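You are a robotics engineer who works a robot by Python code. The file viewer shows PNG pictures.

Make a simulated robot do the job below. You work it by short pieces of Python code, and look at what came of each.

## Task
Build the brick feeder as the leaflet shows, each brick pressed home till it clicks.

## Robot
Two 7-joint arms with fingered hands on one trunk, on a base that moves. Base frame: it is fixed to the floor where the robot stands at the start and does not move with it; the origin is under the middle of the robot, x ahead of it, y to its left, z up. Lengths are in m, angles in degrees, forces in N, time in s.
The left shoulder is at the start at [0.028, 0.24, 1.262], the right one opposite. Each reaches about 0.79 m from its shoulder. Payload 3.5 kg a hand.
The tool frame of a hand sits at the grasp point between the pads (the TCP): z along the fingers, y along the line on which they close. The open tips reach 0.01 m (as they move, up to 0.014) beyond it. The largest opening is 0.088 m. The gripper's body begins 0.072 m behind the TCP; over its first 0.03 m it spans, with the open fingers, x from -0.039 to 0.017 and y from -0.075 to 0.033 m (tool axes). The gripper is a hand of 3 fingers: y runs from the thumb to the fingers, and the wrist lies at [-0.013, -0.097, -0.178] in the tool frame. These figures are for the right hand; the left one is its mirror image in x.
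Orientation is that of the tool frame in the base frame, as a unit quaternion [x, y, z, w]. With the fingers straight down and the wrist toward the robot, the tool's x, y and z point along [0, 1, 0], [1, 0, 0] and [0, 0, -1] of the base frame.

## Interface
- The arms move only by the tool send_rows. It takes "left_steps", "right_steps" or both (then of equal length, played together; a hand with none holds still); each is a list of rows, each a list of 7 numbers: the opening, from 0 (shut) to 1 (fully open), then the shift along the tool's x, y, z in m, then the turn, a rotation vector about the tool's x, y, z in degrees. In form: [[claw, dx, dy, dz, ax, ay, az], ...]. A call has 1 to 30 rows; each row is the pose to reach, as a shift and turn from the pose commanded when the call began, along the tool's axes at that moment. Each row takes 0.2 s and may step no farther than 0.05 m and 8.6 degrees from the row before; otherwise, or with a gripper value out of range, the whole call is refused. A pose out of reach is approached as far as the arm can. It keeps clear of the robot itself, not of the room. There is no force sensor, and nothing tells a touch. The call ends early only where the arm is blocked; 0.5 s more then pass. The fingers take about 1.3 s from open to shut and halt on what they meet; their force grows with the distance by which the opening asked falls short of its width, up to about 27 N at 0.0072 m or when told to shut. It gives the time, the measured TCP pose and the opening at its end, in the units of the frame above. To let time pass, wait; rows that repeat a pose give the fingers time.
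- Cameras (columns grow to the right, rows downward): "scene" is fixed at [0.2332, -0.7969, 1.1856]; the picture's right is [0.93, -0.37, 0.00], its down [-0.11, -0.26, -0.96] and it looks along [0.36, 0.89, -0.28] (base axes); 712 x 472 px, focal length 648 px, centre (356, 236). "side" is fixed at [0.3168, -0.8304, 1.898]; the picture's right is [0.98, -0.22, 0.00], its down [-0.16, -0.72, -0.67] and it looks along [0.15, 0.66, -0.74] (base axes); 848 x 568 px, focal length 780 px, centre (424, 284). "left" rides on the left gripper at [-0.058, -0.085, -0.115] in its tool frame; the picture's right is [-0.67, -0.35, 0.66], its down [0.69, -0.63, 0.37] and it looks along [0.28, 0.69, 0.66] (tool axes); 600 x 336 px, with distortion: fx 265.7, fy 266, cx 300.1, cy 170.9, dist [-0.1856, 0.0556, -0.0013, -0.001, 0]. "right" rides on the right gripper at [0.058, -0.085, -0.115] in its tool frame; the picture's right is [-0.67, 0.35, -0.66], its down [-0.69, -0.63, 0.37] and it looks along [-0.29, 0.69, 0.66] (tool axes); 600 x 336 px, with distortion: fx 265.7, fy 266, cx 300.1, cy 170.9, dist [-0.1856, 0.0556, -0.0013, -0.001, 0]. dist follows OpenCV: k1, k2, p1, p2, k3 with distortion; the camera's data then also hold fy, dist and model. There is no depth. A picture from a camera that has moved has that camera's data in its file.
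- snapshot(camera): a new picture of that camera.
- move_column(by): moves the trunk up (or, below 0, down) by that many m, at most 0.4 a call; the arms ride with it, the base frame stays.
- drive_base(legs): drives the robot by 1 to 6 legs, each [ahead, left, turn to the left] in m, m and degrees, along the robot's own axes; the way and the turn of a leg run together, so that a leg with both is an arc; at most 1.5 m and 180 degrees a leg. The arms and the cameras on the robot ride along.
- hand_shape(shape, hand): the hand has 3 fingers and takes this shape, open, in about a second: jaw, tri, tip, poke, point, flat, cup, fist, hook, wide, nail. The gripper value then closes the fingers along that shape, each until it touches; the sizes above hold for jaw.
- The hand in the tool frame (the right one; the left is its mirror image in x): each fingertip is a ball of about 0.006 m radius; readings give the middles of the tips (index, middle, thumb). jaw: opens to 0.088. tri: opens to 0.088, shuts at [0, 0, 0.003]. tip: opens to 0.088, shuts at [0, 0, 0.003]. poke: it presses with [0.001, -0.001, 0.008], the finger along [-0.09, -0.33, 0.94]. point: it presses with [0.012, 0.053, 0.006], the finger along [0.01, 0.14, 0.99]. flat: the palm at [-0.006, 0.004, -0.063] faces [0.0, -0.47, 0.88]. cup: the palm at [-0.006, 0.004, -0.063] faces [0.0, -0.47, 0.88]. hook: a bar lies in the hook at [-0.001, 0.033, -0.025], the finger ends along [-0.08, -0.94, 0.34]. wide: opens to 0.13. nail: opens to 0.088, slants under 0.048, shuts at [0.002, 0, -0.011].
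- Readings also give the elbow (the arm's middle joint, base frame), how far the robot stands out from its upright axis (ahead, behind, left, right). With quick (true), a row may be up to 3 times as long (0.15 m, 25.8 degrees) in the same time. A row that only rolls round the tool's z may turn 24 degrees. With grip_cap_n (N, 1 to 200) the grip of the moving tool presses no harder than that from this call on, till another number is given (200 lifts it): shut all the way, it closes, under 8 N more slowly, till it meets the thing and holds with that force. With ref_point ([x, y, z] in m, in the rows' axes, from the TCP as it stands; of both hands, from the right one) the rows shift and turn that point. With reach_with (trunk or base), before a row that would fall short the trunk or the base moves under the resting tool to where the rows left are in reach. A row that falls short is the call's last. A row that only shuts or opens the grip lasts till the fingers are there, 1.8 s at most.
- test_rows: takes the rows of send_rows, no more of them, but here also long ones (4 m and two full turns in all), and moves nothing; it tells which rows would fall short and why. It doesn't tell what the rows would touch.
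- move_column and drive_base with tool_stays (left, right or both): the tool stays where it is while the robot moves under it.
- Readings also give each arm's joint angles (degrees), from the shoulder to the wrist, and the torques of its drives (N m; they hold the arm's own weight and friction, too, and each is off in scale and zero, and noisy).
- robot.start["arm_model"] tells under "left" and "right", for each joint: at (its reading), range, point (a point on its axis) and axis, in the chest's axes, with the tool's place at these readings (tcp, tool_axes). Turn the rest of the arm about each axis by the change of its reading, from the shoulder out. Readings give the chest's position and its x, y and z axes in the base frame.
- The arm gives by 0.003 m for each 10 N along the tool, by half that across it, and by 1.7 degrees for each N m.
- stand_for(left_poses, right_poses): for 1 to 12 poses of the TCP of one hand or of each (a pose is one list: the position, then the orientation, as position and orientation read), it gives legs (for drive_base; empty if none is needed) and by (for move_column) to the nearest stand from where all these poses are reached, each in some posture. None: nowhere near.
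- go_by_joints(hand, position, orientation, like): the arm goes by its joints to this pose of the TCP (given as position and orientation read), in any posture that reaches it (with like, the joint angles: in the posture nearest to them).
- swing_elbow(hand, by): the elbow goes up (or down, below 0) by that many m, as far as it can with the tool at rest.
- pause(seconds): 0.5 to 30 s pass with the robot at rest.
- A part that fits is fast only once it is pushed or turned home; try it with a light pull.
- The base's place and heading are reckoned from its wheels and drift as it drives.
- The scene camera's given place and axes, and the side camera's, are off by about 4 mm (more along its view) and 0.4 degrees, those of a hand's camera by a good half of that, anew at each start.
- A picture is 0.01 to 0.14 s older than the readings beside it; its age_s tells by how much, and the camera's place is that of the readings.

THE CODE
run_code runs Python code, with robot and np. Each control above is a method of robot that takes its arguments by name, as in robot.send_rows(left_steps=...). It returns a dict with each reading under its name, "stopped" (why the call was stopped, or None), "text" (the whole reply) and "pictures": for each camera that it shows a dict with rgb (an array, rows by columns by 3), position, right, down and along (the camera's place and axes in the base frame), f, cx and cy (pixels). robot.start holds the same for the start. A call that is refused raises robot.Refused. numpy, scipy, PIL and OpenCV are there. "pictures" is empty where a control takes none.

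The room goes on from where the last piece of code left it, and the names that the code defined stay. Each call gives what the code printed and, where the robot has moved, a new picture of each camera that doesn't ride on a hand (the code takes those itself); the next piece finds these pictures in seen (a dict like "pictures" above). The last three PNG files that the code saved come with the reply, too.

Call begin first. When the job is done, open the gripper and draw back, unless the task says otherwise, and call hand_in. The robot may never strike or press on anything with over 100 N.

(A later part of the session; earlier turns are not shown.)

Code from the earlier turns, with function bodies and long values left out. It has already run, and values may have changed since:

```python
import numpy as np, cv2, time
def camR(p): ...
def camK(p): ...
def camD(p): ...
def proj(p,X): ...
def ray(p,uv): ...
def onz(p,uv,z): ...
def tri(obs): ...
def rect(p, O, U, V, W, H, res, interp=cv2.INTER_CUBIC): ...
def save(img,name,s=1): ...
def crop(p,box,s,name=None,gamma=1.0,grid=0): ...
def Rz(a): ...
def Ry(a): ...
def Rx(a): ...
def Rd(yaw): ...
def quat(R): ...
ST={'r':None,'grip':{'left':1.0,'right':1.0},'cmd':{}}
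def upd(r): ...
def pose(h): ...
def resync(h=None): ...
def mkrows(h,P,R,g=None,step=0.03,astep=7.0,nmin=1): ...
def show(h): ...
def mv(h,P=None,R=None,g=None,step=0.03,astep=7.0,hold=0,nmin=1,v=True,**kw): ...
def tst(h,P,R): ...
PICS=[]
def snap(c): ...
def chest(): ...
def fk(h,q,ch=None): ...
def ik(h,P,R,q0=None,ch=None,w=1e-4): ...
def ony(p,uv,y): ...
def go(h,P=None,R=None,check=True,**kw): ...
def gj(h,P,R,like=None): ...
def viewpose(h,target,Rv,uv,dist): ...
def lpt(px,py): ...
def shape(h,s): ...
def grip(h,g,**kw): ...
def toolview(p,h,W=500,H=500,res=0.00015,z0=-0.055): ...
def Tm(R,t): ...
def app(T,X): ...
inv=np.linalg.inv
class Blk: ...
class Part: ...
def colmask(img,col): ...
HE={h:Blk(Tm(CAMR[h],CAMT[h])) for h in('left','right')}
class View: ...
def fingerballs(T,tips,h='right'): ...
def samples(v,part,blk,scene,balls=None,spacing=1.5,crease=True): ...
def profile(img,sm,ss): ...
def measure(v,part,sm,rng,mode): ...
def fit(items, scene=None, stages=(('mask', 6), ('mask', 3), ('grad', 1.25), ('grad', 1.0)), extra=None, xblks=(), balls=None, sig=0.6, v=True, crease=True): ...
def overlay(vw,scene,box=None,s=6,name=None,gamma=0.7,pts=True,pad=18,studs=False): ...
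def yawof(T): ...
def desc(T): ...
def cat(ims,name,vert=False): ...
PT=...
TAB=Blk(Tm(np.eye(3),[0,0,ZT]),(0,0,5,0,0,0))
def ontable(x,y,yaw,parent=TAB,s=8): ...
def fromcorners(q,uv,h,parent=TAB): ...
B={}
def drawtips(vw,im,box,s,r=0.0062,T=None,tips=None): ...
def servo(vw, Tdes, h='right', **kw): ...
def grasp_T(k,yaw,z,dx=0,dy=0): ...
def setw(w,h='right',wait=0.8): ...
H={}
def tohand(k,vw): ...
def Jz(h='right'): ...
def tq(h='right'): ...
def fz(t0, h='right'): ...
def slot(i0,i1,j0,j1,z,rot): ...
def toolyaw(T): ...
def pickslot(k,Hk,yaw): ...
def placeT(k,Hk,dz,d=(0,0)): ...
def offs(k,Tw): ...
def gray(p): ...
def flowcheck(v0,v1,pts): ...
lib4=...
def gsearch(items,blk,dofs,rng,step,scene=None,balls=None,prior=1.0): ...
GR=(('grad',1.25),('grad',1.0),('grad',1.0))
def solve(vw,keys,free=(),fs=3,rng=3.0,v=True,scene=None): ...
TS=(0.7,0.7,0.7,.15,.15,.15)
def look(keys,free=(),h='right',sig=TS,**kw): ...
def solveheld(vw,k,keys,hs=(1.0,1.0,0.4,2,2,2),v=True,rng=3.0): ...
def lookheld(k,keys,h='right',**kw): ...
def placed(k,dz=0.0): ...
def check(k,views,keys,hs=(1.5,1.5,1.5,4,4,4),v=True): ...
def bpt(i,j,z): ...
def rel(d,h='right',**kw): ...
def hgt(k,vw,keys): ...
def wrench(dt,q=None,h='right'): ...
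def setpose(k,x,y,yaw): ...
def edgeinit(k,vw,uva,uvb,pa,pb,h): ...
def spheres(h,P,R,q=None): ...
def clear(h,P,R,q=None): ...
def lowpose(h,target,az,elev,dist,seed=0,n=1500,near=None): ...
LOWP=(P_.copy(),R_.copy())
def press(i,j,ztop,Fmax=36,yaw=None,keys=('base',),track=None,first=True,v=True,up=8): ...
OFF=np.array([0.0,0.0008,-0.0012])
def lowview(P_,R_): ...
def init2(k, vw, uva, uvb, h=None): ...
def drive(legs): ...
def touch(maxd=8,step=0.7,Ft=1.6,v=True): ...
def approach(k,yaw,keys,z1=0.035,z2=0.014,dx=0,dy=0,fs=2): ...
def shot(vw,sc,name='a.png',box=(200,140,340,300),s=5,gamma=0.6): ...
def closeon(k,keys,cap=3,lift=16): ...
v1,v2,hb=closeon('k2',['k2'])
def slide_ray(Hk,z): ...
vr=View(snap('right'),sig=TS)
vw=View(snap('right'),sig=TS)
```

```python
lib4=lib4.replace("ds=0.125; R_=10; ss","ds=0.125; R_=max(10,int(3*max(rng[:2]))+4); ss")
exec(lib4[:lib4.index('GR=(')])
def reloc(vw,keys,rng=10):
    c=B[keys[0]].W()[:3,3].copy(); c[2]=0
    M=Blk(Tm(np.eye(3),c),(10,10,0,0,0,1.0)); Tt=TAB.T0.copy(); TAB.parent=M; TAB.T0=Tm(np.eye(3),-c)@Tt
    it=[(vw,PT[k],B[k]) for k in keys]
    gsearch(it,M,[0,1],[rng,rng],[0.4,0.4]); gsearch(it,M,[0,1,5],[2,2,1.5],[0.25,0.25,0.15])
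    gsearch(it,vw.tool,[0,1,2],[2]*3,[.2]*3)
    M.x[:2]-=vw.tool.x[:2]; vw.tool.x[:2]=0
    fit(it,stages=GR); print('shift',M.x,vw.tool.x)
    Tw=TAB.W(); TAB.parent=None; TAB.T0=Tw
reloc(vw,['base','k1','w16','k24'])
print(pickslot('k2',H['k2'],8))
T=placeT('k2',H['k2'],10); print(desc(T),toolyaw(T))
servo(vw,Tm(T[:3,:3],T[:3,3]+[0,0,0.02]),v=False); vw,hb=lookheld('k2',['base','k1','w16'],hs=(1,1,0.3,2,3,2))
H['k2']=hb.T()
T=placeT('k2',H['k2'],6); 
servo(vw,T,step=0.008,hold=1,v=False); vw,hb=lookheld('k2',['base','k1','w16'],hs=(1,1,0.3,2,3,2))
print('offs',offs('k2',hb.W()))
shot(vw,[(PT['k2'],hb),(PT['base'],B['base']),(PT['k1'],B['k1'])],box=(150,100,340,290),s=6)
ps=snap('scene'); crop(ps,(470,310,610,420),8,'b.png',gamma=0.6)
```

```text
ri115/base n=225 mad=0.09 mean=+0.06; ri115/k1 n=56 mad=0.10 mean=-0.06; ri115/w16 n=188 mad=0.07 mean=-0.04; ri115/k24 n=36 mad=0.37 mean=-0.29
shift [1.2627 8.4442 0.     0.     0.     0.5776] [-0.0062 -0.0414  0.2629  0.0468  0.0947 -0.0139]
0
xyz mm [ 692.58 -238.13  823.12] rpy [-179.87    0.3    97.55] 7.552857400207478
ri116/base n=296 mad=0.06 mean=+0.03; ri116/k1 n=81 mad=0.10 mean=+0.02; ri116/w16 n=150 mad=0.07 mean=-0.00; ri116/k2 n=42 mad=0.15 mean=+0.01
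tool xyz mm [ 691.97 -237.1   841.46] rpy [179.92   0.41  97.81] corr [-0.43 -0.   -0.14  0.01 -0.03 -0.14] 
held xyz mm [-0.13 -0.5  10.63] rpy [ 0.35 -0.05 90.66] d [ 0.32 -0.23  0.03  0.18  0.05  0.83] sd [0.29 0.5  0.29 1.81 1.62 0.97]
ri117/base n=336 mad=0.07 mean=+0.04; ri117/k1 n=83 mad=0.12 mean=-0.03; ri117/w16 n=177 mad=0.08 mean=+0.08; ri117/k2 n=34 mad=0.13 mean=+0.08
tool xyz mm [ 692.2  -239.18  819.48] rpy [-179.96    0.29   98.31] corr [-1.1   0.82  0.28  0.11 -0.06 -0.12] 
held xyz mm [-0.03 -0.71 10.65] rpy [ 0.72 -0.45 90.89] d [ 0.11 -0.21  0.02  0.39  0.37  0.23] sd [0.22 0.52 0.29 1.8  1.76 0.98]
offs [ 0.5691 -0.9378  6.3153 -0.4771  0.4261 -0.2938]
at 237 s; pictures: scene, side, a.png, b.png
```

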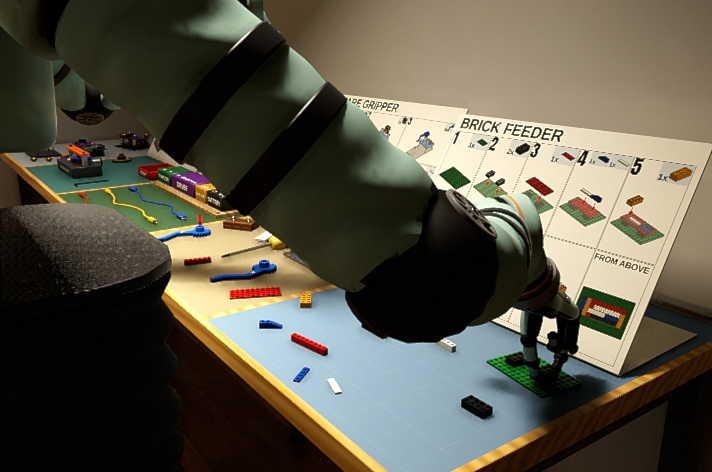

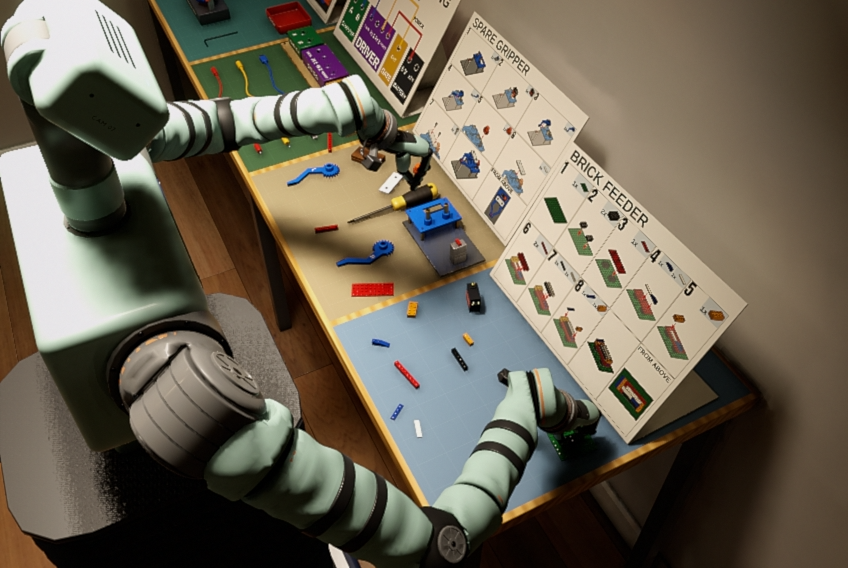

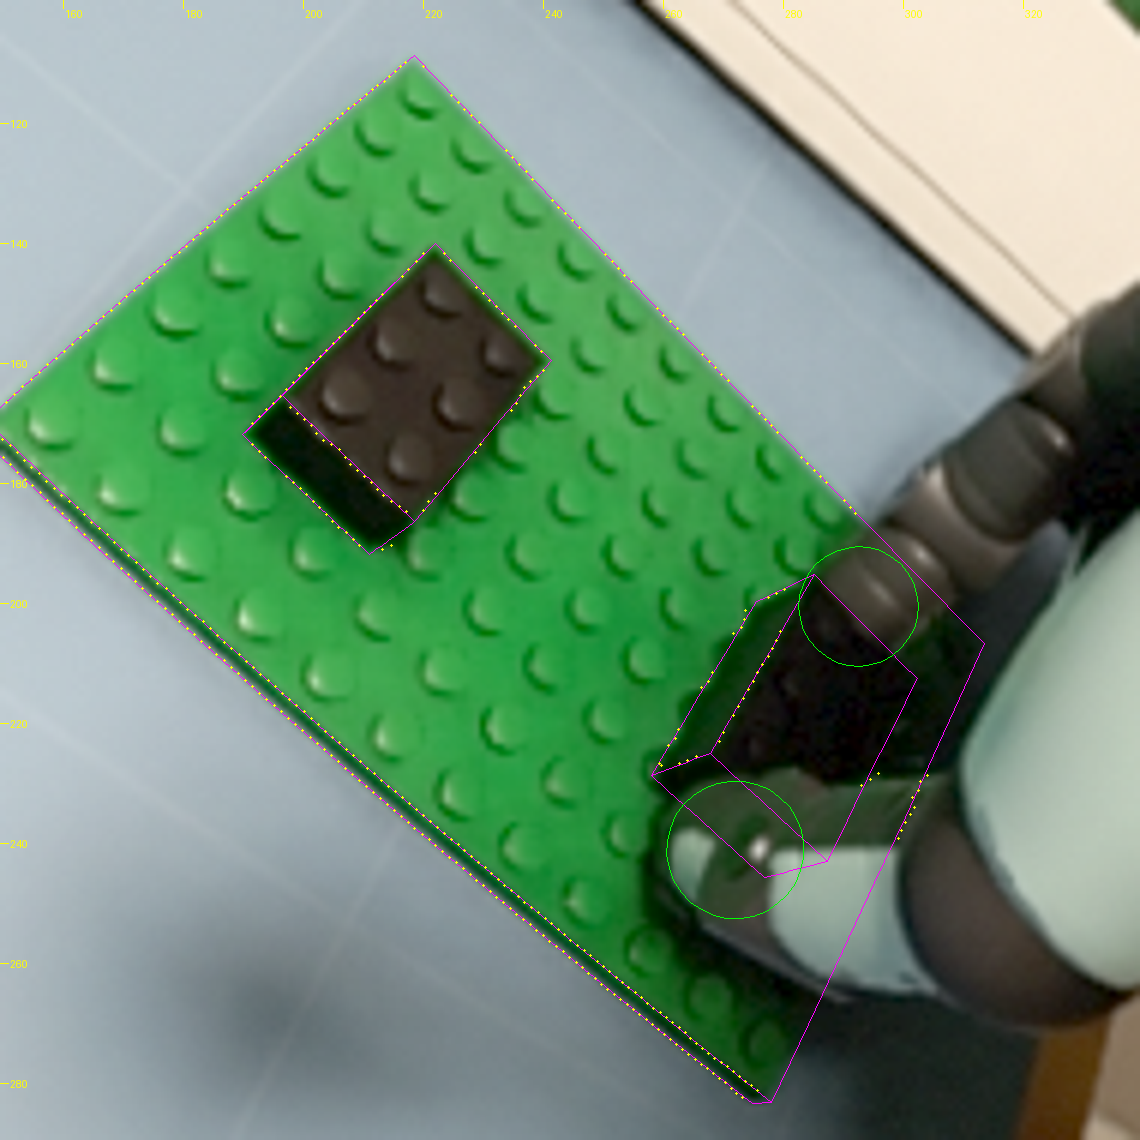

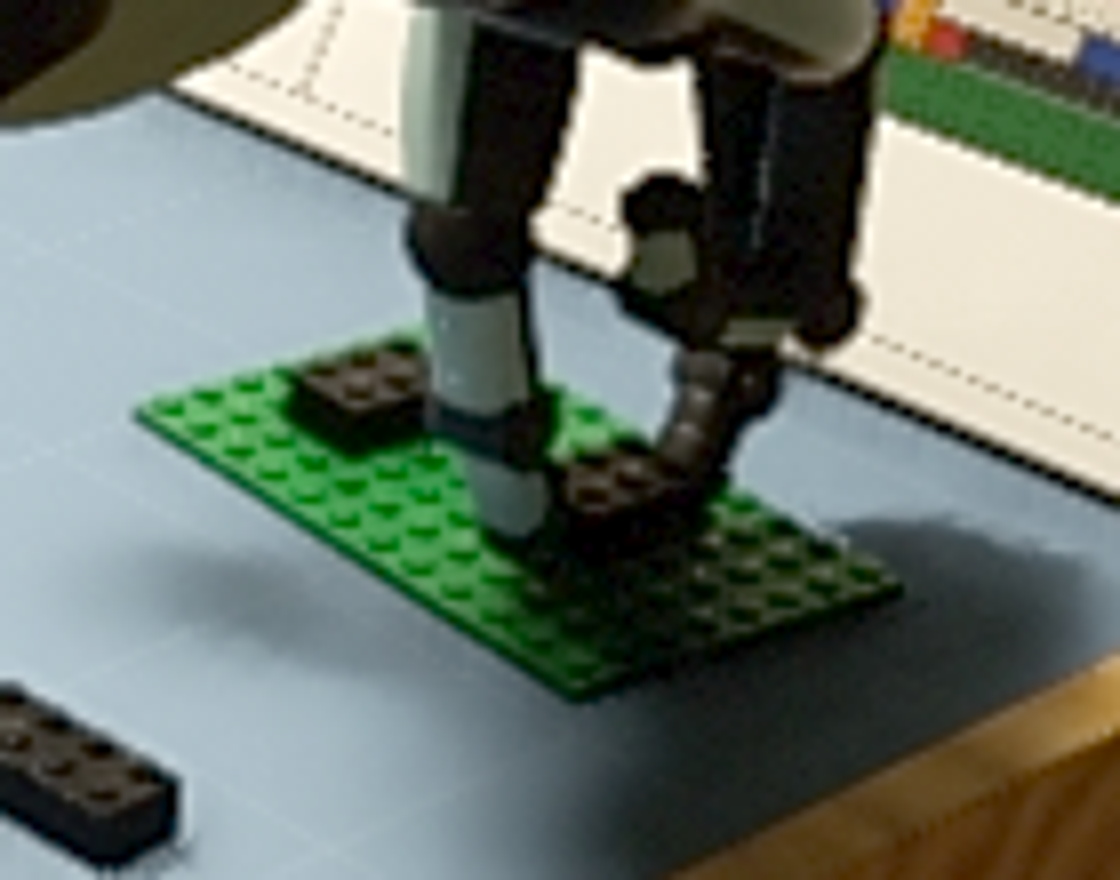

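```python
HSG=(0.5,0.5,0.2,1,1,1)
def align(k,keys,dz,tol=0.25,n=5,d=(0,0),hs=HSG,gain=0.85,updH=False,rot=True):
    for i in range(n+1):
        vw,hb=lookheld(k,keys,hs=hs,v=False); o=offs(k,hb.W()); 
        if updH: H[k]=hb.T()
        print(' align',np.round(o,2),'hand',np.round(hb.x,2))
        e=np.array([o[0]-d[0],o[1]-d[1],o[2]-dz])
        if (np.abs(e[:2]).max()<tol and abs(e[2])<0.7 and (abs(o[5])<0.35 or not rot)) or i==n: break
        pc,Rc=ST['cmd']['right']; Rb=B['base'].W()[:3,:3]
        dR=Rz(-o[5]*gain) if rot else np.eye(3); c=hb.W()[:3,3]-vw.tool.W()[:3,3]
        mv('right',pc-gain*Rb@e*1e-3+c-dR@c,dR@Rc,step=0.002,hold=2,v=False)
    return vw,hb
def seat(k,keys,Ft=4.0,step=0.6,n=10,d=(0,0),hs=(0.7,0.7,0.5,1.5,1.5,1.5),zmin=-1):
    t0=tq(); corr=np.zeros(3)
    for i in range(n):
        rel(corr+[0,0,-step],hold=2); F=fz(t0)
        vw,hb=lookheld(k,keys,hs=hs,v=False); o=offs(k,hb.W())
        print(' seat',np.round(o,2),'F',round(F,1),'hand',np.round(hb.x,2),ST['r']['right_grip_width'])
        if F>Ft or o[2]<zmin: break
        corr=B['base'].W()[:3,:3]@np.clip(np.array([d[0]-o[0],d[1]-o[1],0])*0.6,-0.5,0.5) if F<2 else np.zeros(3)
    return vw,hb
H['k2']=hb.T()
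K=['base','k1','w16']
vw,hb=align('k2',K,3.3)
vw,hb=seat('k2',K)
shot(vw,[(PT['k2'],hb)],box=(230,170,330,270),s=7)
```

```text
align [ 0.56 -1.01  6.31 -0.57  0.39 -0.21] hand [ 0.01 -0.07  0.01  0.09 -0.04 -0.08]
 align [ 0.22 -0.06  4.9  -0.57  0.34 -0.35] hand [-0.02 -0.05  0.01  0.05 -0.03  0.03]
 align [-0.32  0.12  3.18 -0.57  0.38  0.11] hand [-0.15  0.06 -0.02  0.03 -0.1  -0.4 ]
 align [ 0.53  0.33  2.83 -0.51  0.36 -0.11] hand [-0.11 -0.08 -0.   -0.02 -0.07 -0.19]
 align [ 0.12  0.45  3.37 -0.59  0.42 -0.03] hand [-0.14  0.11 -0.02  0.09 -0.02 -0.27]
 align [ 0.12  0.39  3.32 -0.5   0.4  -0.  ] hand [-0.13  0.06 -0.02 -0.   -0.05 -0.3 ]
 seat [ 0.41 -0.06  2.69 -0.6   0.26 -0.07] F 0.0 hand [-0.14 -0.01 -0.02  0.08 -0.18 -0.22] 0.0191
 seat [-0.29  0.19  2.15 -0.67  0.4   0.09] F -0.2 hand [-0.13  0.16 -0.09  0.14 -0.04 -0.38] 0.0191
 seat [-0.09 -0.1   1.84 -0.49  0.52  0.21] F 1.1 hand [ 0.07  0.14 -0.04  0.14  0.05 -0.52] 0.0191
 seat [ 0.11  0.19  1.24 -0.38  0.51 -0.12] F 2.7 hand [ 0.22  0.05  0.04  0.09  0.03 -0.17] 0.0193
 seat [ 0.08  0.24  1.29 -0.32  0.52 -0.09] F 4.2 hand [ 0.21  0.17 -0.02  0.06  0.05 -0.19] 0.0193
at 244 s; pictures: scene, side, a.png
```

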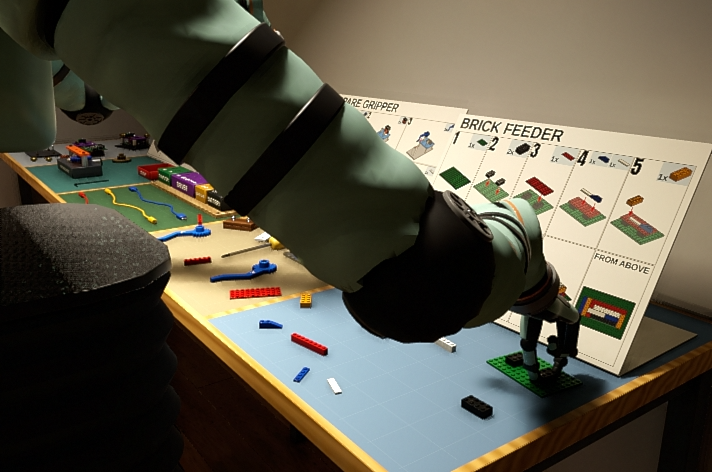

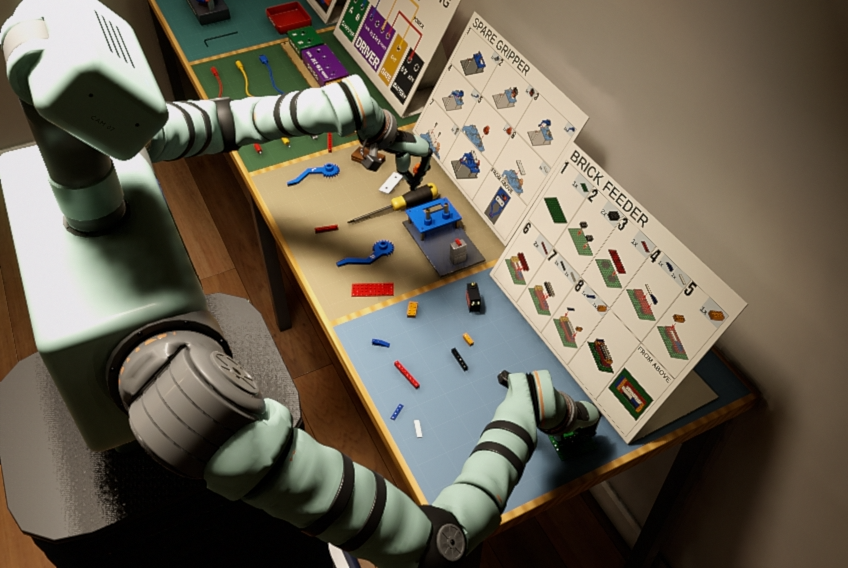

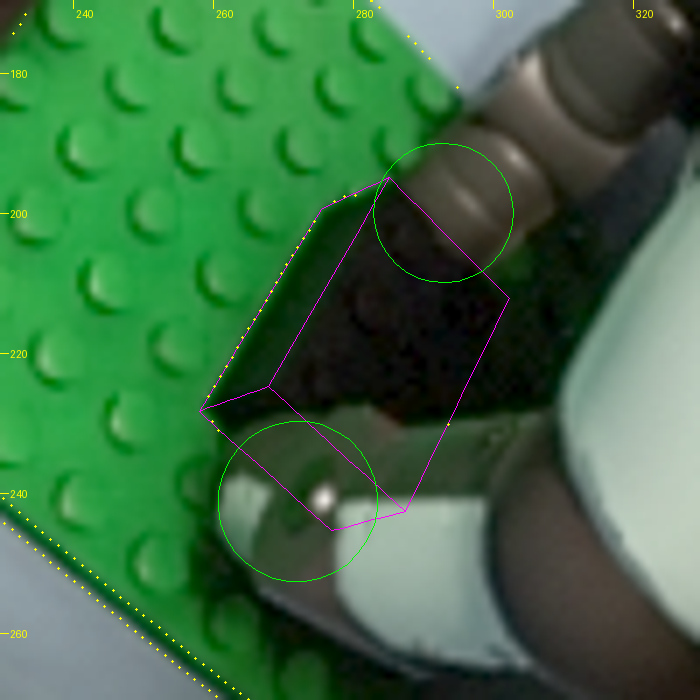

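```python
def release(w,ease=1.3,up=18):
    if ease: rel([0,0,ease],hold=1,step=0.0007)
    setw(w)
    rel([0,0,up],step=0.005,hold=1)
def after(k,keys,P2=None,yaw2=None):
    placed(k,1.2)
    va=look(keys,free=['base'],fs=1.5,v=False,scene=[(PT[k],B[k])])
    c=B[k].W()[:3,3]; yaw2=yawof(B['base'].W())+90+35 if yaw2 is None else yaw2
    P2=c+np.array([0,0,0.045])+Rd(yaw2)@np.array([-0.025,-0.012,0]) if P2 is None else P2
    go('right',P2,Rd(yaw2),hold=1,v=False); vb=View(snap('right'),sig=TS)
    b=check(k,[va,vb],keys); print('base',desc(B['base'].W()))
    cat([overlay(v_,[(PT[k],b)],s=6,gamma=0.6) for v_ in (va,vb)],'a.png')
    placed(k,0); return b
release(0.036)
b=after('k2',K)
```

```text
grip right 0.0359 [[-0.001, 0.0246, 0.0039], [-0.0072, -0.0028, -0.0412], [-0.0004, -0.026, 0.0024]] None
0.0352 [[0.0001, 0.0241, 0.0042], [-0.0072, -0.0028, -0.0412], [0.0017, -0.0256, 0.0034]]
ri130/base n=331 mad=0.07 mean=+0.02; ri130/k1 n=84 mad=0.12 mean=-0.11; ri130/w16 n=151 mad=0.07 mean=+0.03; ri131/base n=277 mad=0.13 mean=+0.04; ri131/k1 n=70 mad=0.38 mean=-0.05; ri131/w16 n=103 mad=0.14 mean=+0.06; ri130/k2 n=62 mad=0.06 mean=-0.02; ri131/k2 n=60 mad=0.18 mean=+0.02
k2 offs [-0.35 -0.78  2.58 -2.12  1.79 -0.94] sd [0.16 0.24 0.33 1.07 1.34 0.57]
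base xyz mm [ 692.85 -213.41  799.32] rpy [  0.     0.   -82.23]
at 249 s; pictures: scene, side, a.png
```

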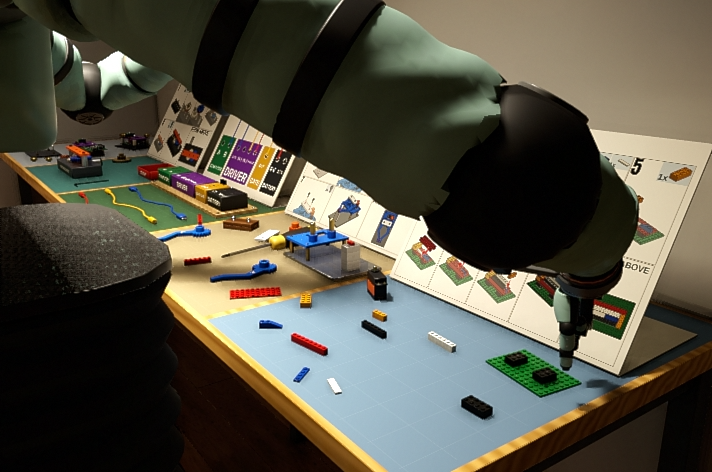

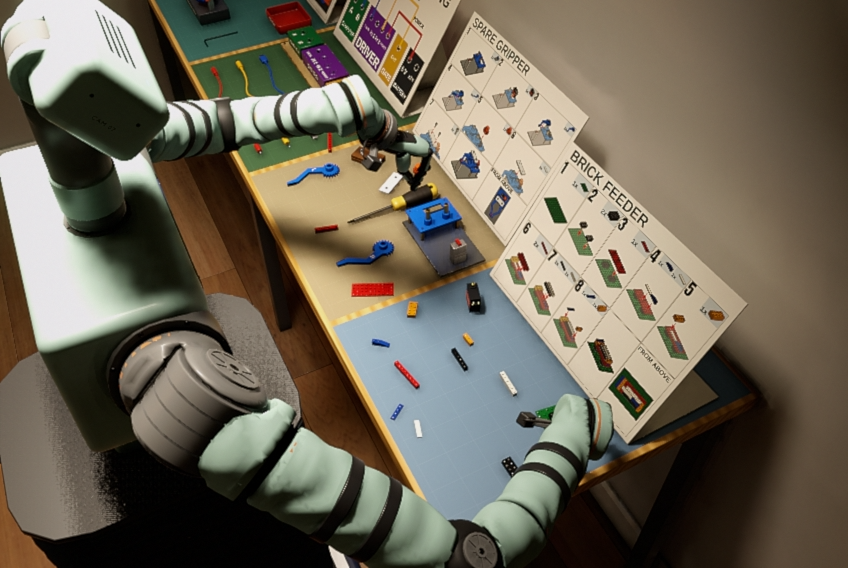

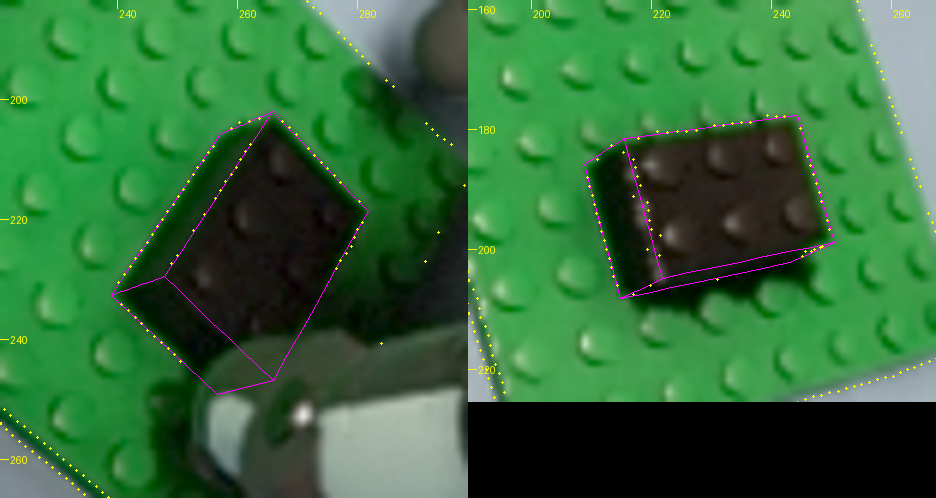

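```python
def lowfor(az=25,elev=17,dist=0.165,tgt=(5,3,8)):
    o=lowpose('right',bpt(*tgt),az,elev,dist)[0]; return o[0],o[1]
def lowrel():
    Tb=B['base'].W()@LOWREL; return Tb[:3,3],Tb[:3,:3]
LOWREL=inv(Tm(Rz(-82.9),[0.692,-0.2235,0.79932]))@Tm(LOWP[1],LOWP[0])
setw(0.005)
vl=lowview(*lowrel())
placed('k2',1.3)
va=View(PICS[130],sig=TS)
b=check('k2',[vl,va],K)
overlay(vl,[(PT['k1'],B['k1']),(PT['k2'],b)],s=10,gamma=0.6,pad=14).save('a.png')
```

```text
grip right 0.0048 [[0.0009, 0.0084, 0.0032], [-0.0063, -0.0029, -0.0386], [-0.0002, -0.0099, 0.0025]] None
0.0042 [[0.0009, 0.0084, 0.0032], [-0.0063, -0.0029, -0.0386], [-0.0002, -0.0099, 0.0025]]
ri132/base n=313 mad=0.17 mean=-0.01; ri132/k1 n=48 mad=0.28 mean=+0.11; ri130/base n=332 mad=0.07 mean=+0.02; ri130/k1 n=84 mad=0.12 mean=-0.12; ri130/w16 n=151 mad=0.07 mean=+0.04; ri132/k2 n=44 mad=0.14 mean=+0.03; ri130/k2 n=60 mad=0.07 mean=-0.00
k2 offs [-0.01  0.16  1.36  0.51  2.2  -0.88] sd [0.11 0.15 0.17 0.61 1.02 0.46]
at 256 s; pictures: scene, side, a.png
```

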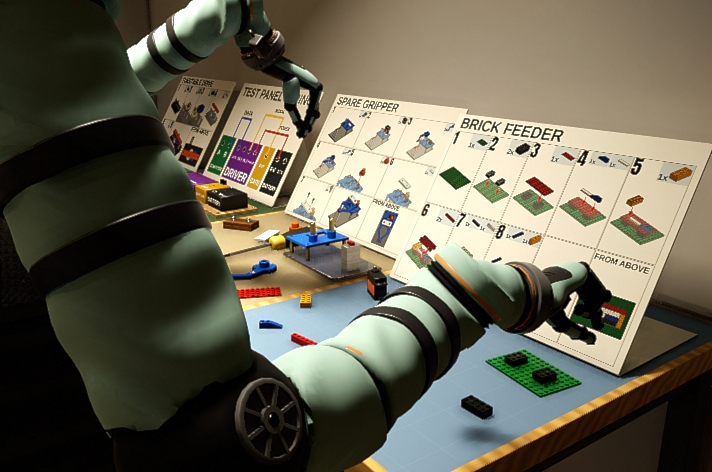

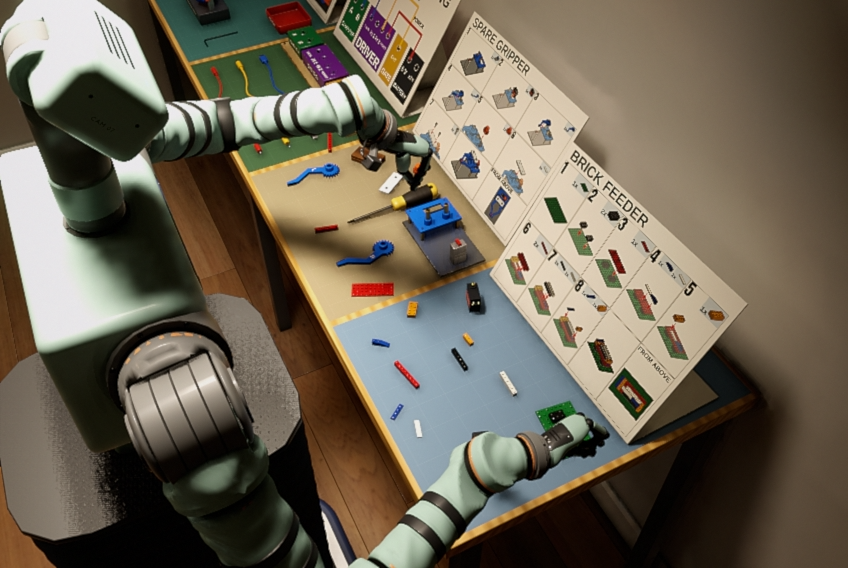

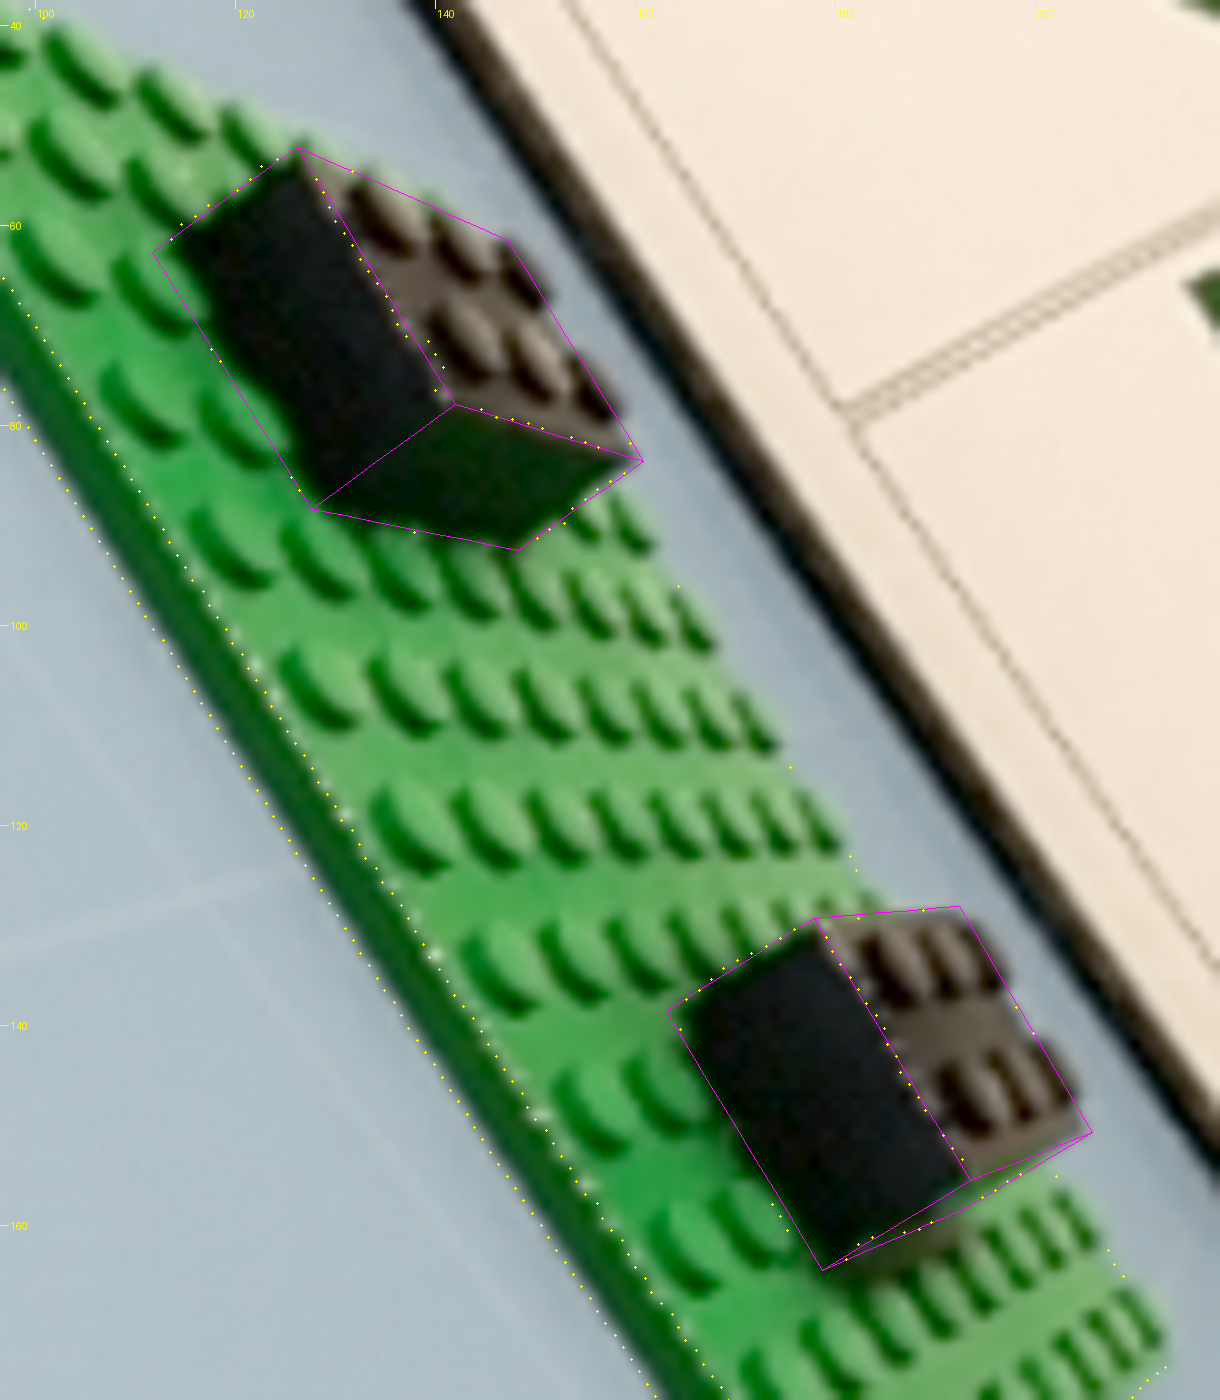

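```python
def topress(i,j):
    go('right',bpt(i,j,75),Rd(yawof(B['base'].W())+90),v=False)
    if ST['r']['right_shape']!='poke': shape('right','poke'); upd(robot.pause(seconds=1.0))
def pressall(pts,ztop,keys,Fmax=36,**kw):
    for n,p in enumerate(pts):
        press(p[0],p[1],ztop,Fmax=p[2] if len(p)>2 else Fmax,keys=keys,**kw)
        vw=look(list(keys),free=['base'],fs=3,v=False); print('base',desc(B['base'].W()))
    return vw
placed('k2',0)
topress(8.5,3)
vw=pressall([(8.5,3,38),(8.1,3,32),(8.9,3,32)],14.5,K)
vl=lowview(*lowrel())
b=check('k2',[vl,vw],K)
overlay(vl,[(PT['k1'],B['k1']),(PT['k2'],B['k2'])],s=10,gamma=0.6,pad=14,pts=False).save('a.png')
```

```text
press 8.5 3 [(np.float64(4.0), 6.2, 823.9), (np.float64(8.0), 12.4, 821.8), (np.float64(12.0), 18.4, 821.3), (np.float64(16.0), 25.6, 820.9), (np.float64(20.0), 34.2, 821.4), (np.float64(22.0), 39.4, 821.3)] [-1.1 -3.1 41.8] [0.0026, -0.001, 0.0007]
unload xy spread [4.6 2.3]
base xyz mm [ 693.95 -213.97  799.32] rpy [  0.     0.   -82.15]
press 8.1 3 [(np.float64(4.0), 4.1, 821.0), (np.float64(8.0), 11.3, 820.5), (np.float64(12.0), 17.2, 820.4), (np.float64(16.0), 26.4, 821.7), (np.float64(18.9), 33.1, 822.8)] [ 0.2 -6.  36.7] [0.0016, 0.0002, 0.0019]
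unload xy spread [4.7 2.5]
base xyz mm [ 694.34 -213.71  799.32] rpy [  0.     0.   -81.06]
press 8.9 3 [(np.float64(4.0), 3.8, 823.5), (np.float64(8.0), 9.4, 820.4), (np.float64(12.0), 10.6, 817.7), (np.float64(16.0), 15.0, 816.6), (np.float64(20.0), 22.2, 814.3), (np.float64(24.0), 30.1, 815.2), (np.float64(25.0), 31.3, 815.2)] [ 2.6 -3.2 31.9] [0.0035, -0.0117, -0.0051]
unload xy spread [2.8 3.3]
base xyz mm [ 694.37 -214.96  799.32] rpy [  0.     0.   -80.89]
ri142/base n=311 mad=0.16 mean=-0.02; ri142/k1 n=43 mad=0.30 mean=+0.06; ri141/base n=330 mad=0.06 mean=+0.02; ri141/k1 n=82 mad=0.10 mean=-0.09; ri141/w16 n=128 mad=0.05 mean=-0.00; ri142/k2 n=43 mad=0.19 mean=-0.02; ri141/k2 n=56 mad=0.10 mean=-0.01
k2 offs [-0.04  0.02  0.02  1.03 -0.28 -0.05] sd [0.11 0.15 0.27 1.01 1.19 0.47]
at 334 s; pictures: scene, side, a.png
```

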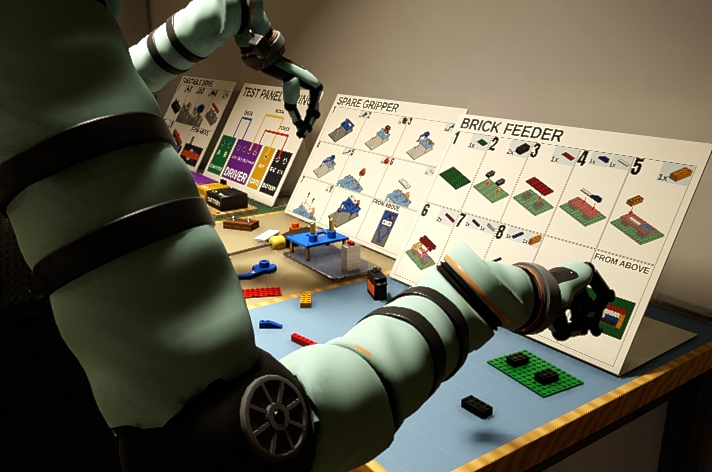

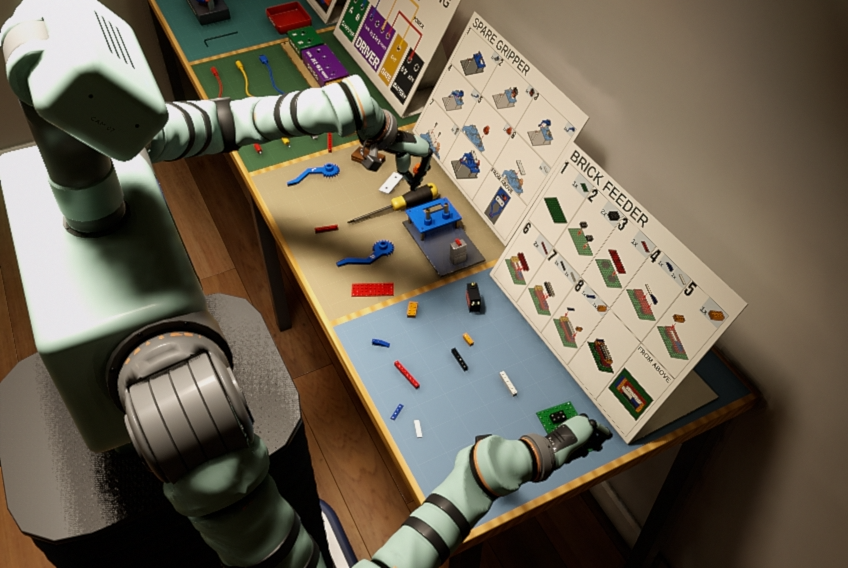

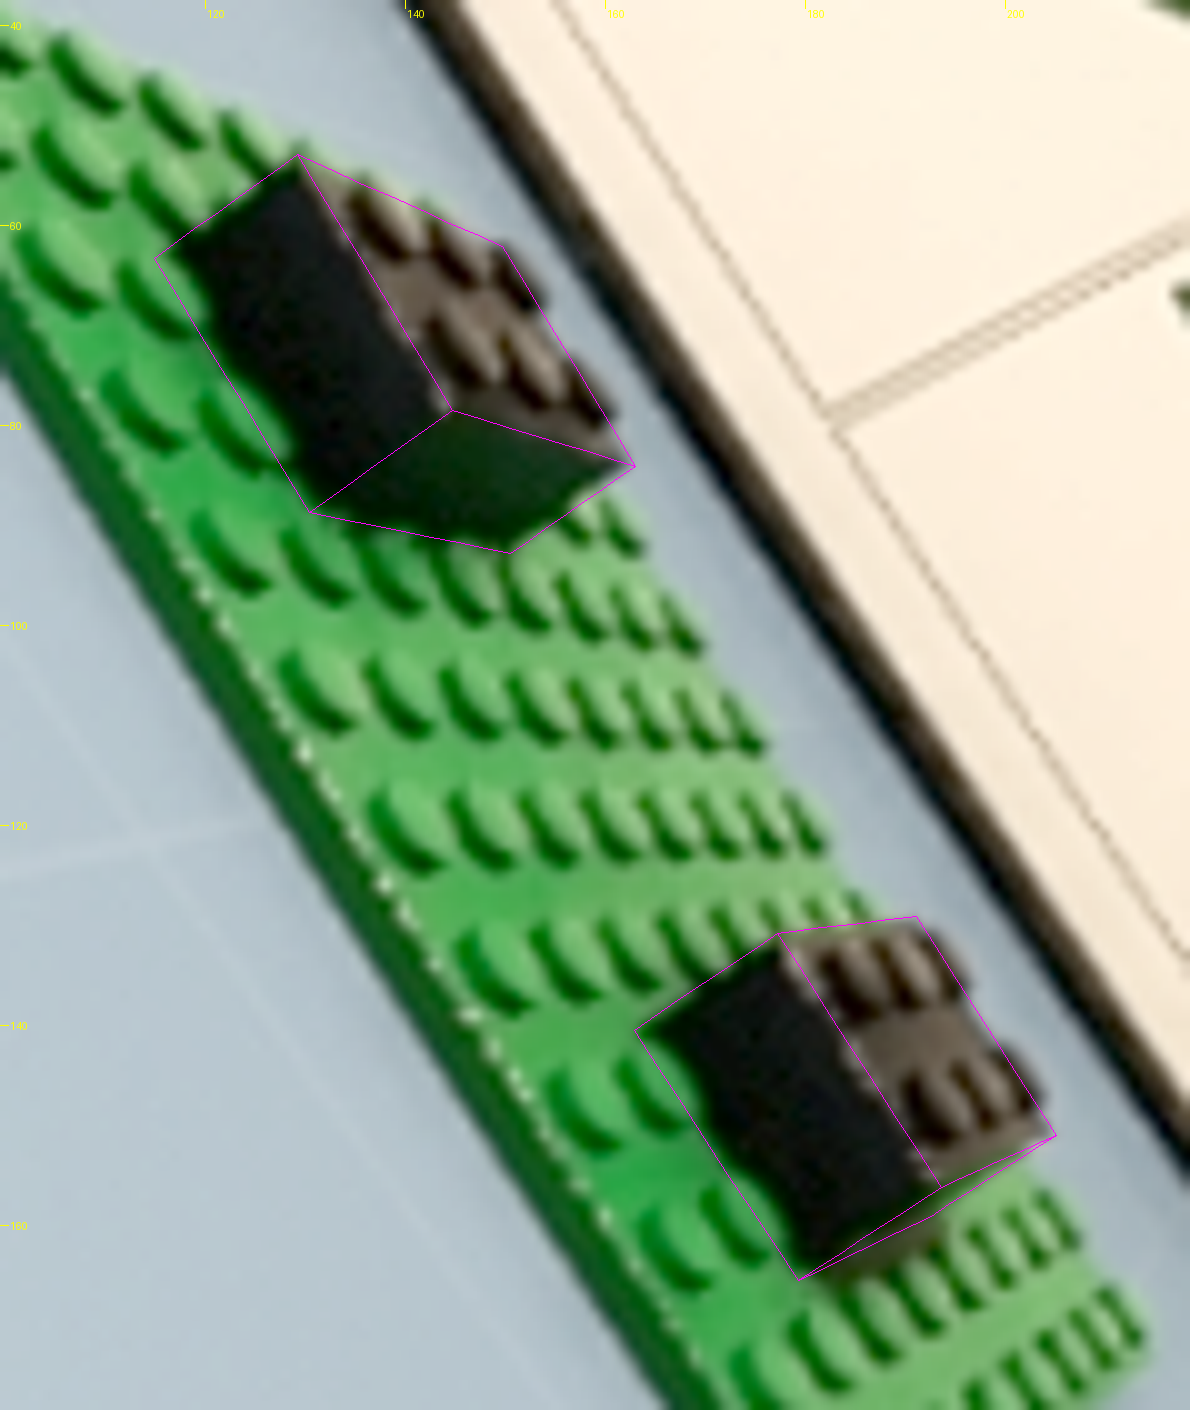

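```python
go('right',(0.56,-0.18,0.95),Rd(20),v=False)
r=drive([[-0.01,0.22,0]])
shape('right','nail'); setw(0.042)
print(desc(B['rp'].W()))
Tg=grasp_T('rp',yawof(B['rp'].W())+90,0.05)
go('right',Tg[:3,3]+[0,0,0.05],Tg[:3,:3]); go('right',Tg[:3,3],Tg[:3,:3],hold=1)
vw=View(snap('right'),sig=TS)
reloc(vw,['rp','o24','slope'],rng=8)
shot(vw,[(PT[k],B[k]) for k in ('rp',)],box=(120,100,380,336),s=5)
```

```text
None [0.0405, 0.0495, 15.4] [0.4945, 0.0303, 0.953] [0.4478, 0.3599, 1.0492]
grip right 0.0421 [[0.0001, 0.0269, -0.0104], [-0.0072, -0.0032, -0.0404], [-0.0003, -0.0272, -0.0111]] None
0.0418 [[0.0001, 0.0269, -0.0104], [-0.0083, -0.0031, -0.0402], [-0.0003, -0.0272, -0.0111]]
xyz mm [436.16 151.39 799.32] rpy [ 0.    0.   -9.89]
right pos [0.4358 0.1502 0.9016] err mm [-0.4 -1.2  2.3] rot err [ 0.09 -0.24 -0.09] w 0.0418 q [29.0, 19.7, -37.4, 103.3, 67.0, -86.5, 11.9] stopped None
right pos [0.4359 0.15   0.8509] err mm [-0.3 -1.4  1.6] rot err [0.12 0.1  0.37] w 0.0418 q [26.1, 18.3, -39.2, 96.2, 62.6, -77.5, 3.3] stopped None
ri143/rp n=190 mad=0.08 mean=+0.05; ri143/o24 n=2 mad=0.36 mean=+0.30
shift [1.0876 1.669  0.     0.     0.     0.3313] [-0.0053 -0.0082  0.735   0.0754  0.0087 -0.0075]
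at 345 s; pictures: scene, side, a.png
```

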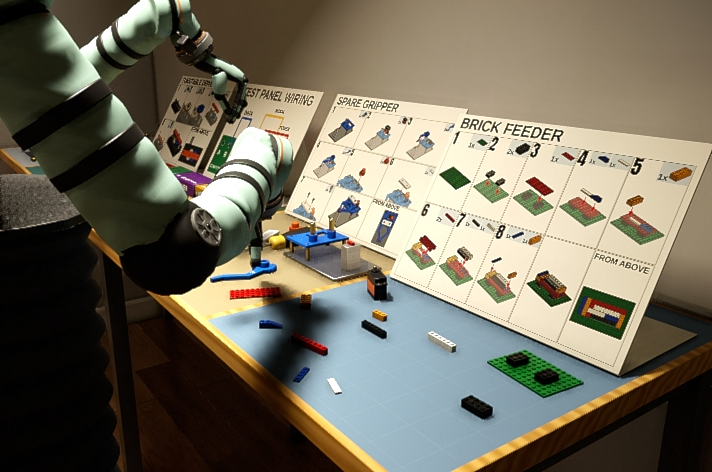

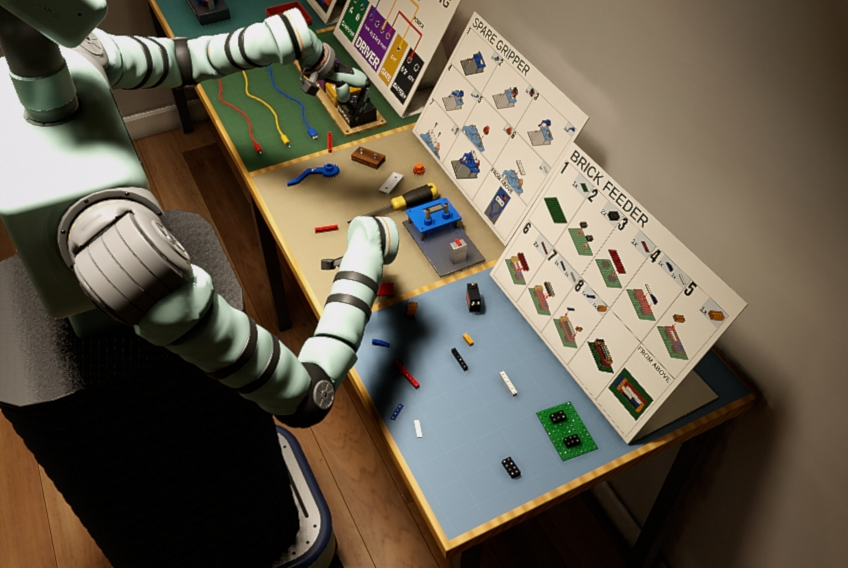

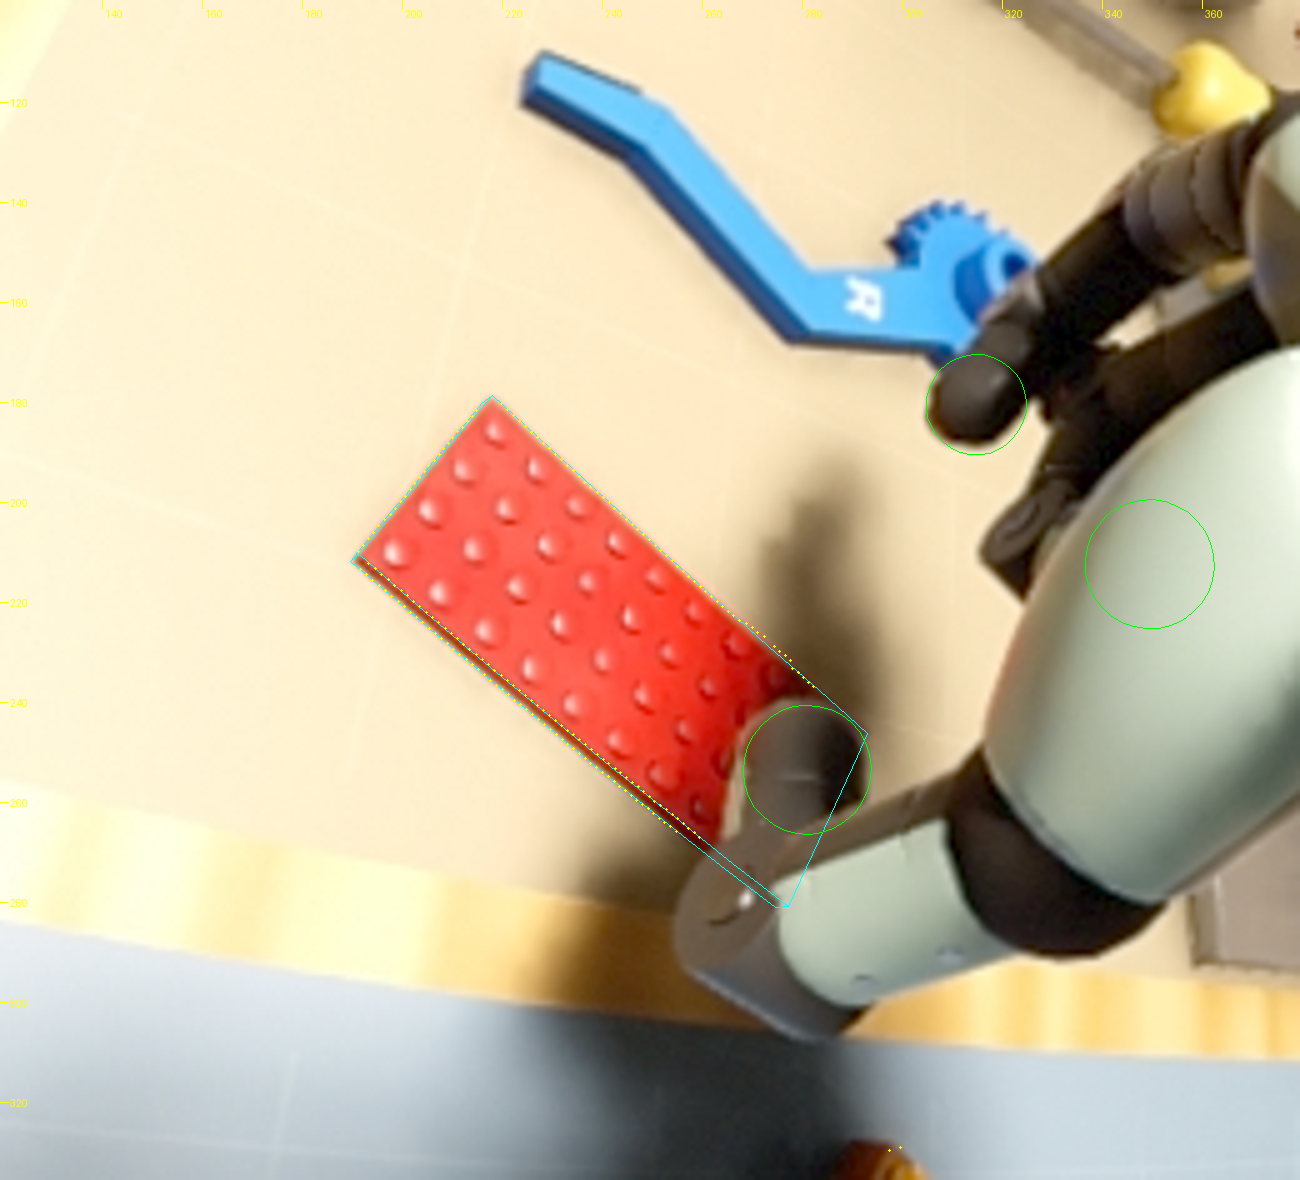

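```python
print(app(inv(B['rp'].W()),onz(vw.pic(),[(278,168),(310,172)],0.80))*1000)
vw=approach('rp',lambda:yawof(B['rp'].W())+90,['rp'],z1=0.02,z2=0.001,dx=0.0005)
F=touch(Ft=2.5)
vw=look(['rp'],free=['rp'],fs=1)
print(ST['r']['right_fingertips'])
shot(vw,[(PT['rp'],B['rp'])],box=(200,120,380,320),s=5)
ps=snap('scene'); crop(ps,(200,230,320,320),8,'b.png',gamma=0.7)
```

```text
[[-5.702  67.6286  0.6812]
 [24.0829 94.4539  0.6812]]
ri144/rp n=183 mad=0.07 mean=+0.02
tool xyz mm [436.67 153.73 820.94] rpy [179.86  -0.15 170.48] corr [-0.13  0.03  0.54  0.03  0.02 -0.  ]
rp world xyz mm [438.28 152.81 799.32] rpy [ 0.    0.   -9.52] | in tool xyz mm [-1.8  -0.7  21.62] rpy [  -0.14    0.15 -180.  ]
ri145/rp n=185 mad=0.10 mean=-0.03
tool xyz mm [436.8  153.18 800.35] rpy [179.9   -0.16 170.48] corr [ 0.7  -0.22  0.25 -0.    0.03 -0.  ]
rp world xyz mm [436.85 153.26 799.32] rpy [ 0.    0.   -9.41] | in tool xyz mm [-0.03  0.09  1.03] rpy [ -0.1    0.16 179.89]
touch [(798.7, -0.1), (798.3, -0.0), (798.1, 0.2), (797.2, 0.0), (796.4, 1.1), (795.9, 2.8)]
ri146/rp n=188 mad=0.09 mean=-0.03
tool xyz mm [436.86 152.28 795.96] rpy [179.8    0.07 170.36] corr [ 0.46  0.18  0.06 -0.03  0.03 -0.  ]
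rp world xyz mm [435.91 152.89 799.32] rpy [ 0.    0.   -9.41] | in tool xyz mm [ 1.03  0.45 -3.36] rpy [ -0.2   -0.07 179.77]
[[0.0008, 0.0255, -0.0107], [-0.0083, -0.0031, -0.0402], [-0.0002, -0.0266, -0.011]]
at 353 s; pictures: scene, side, a.png, b.png
```

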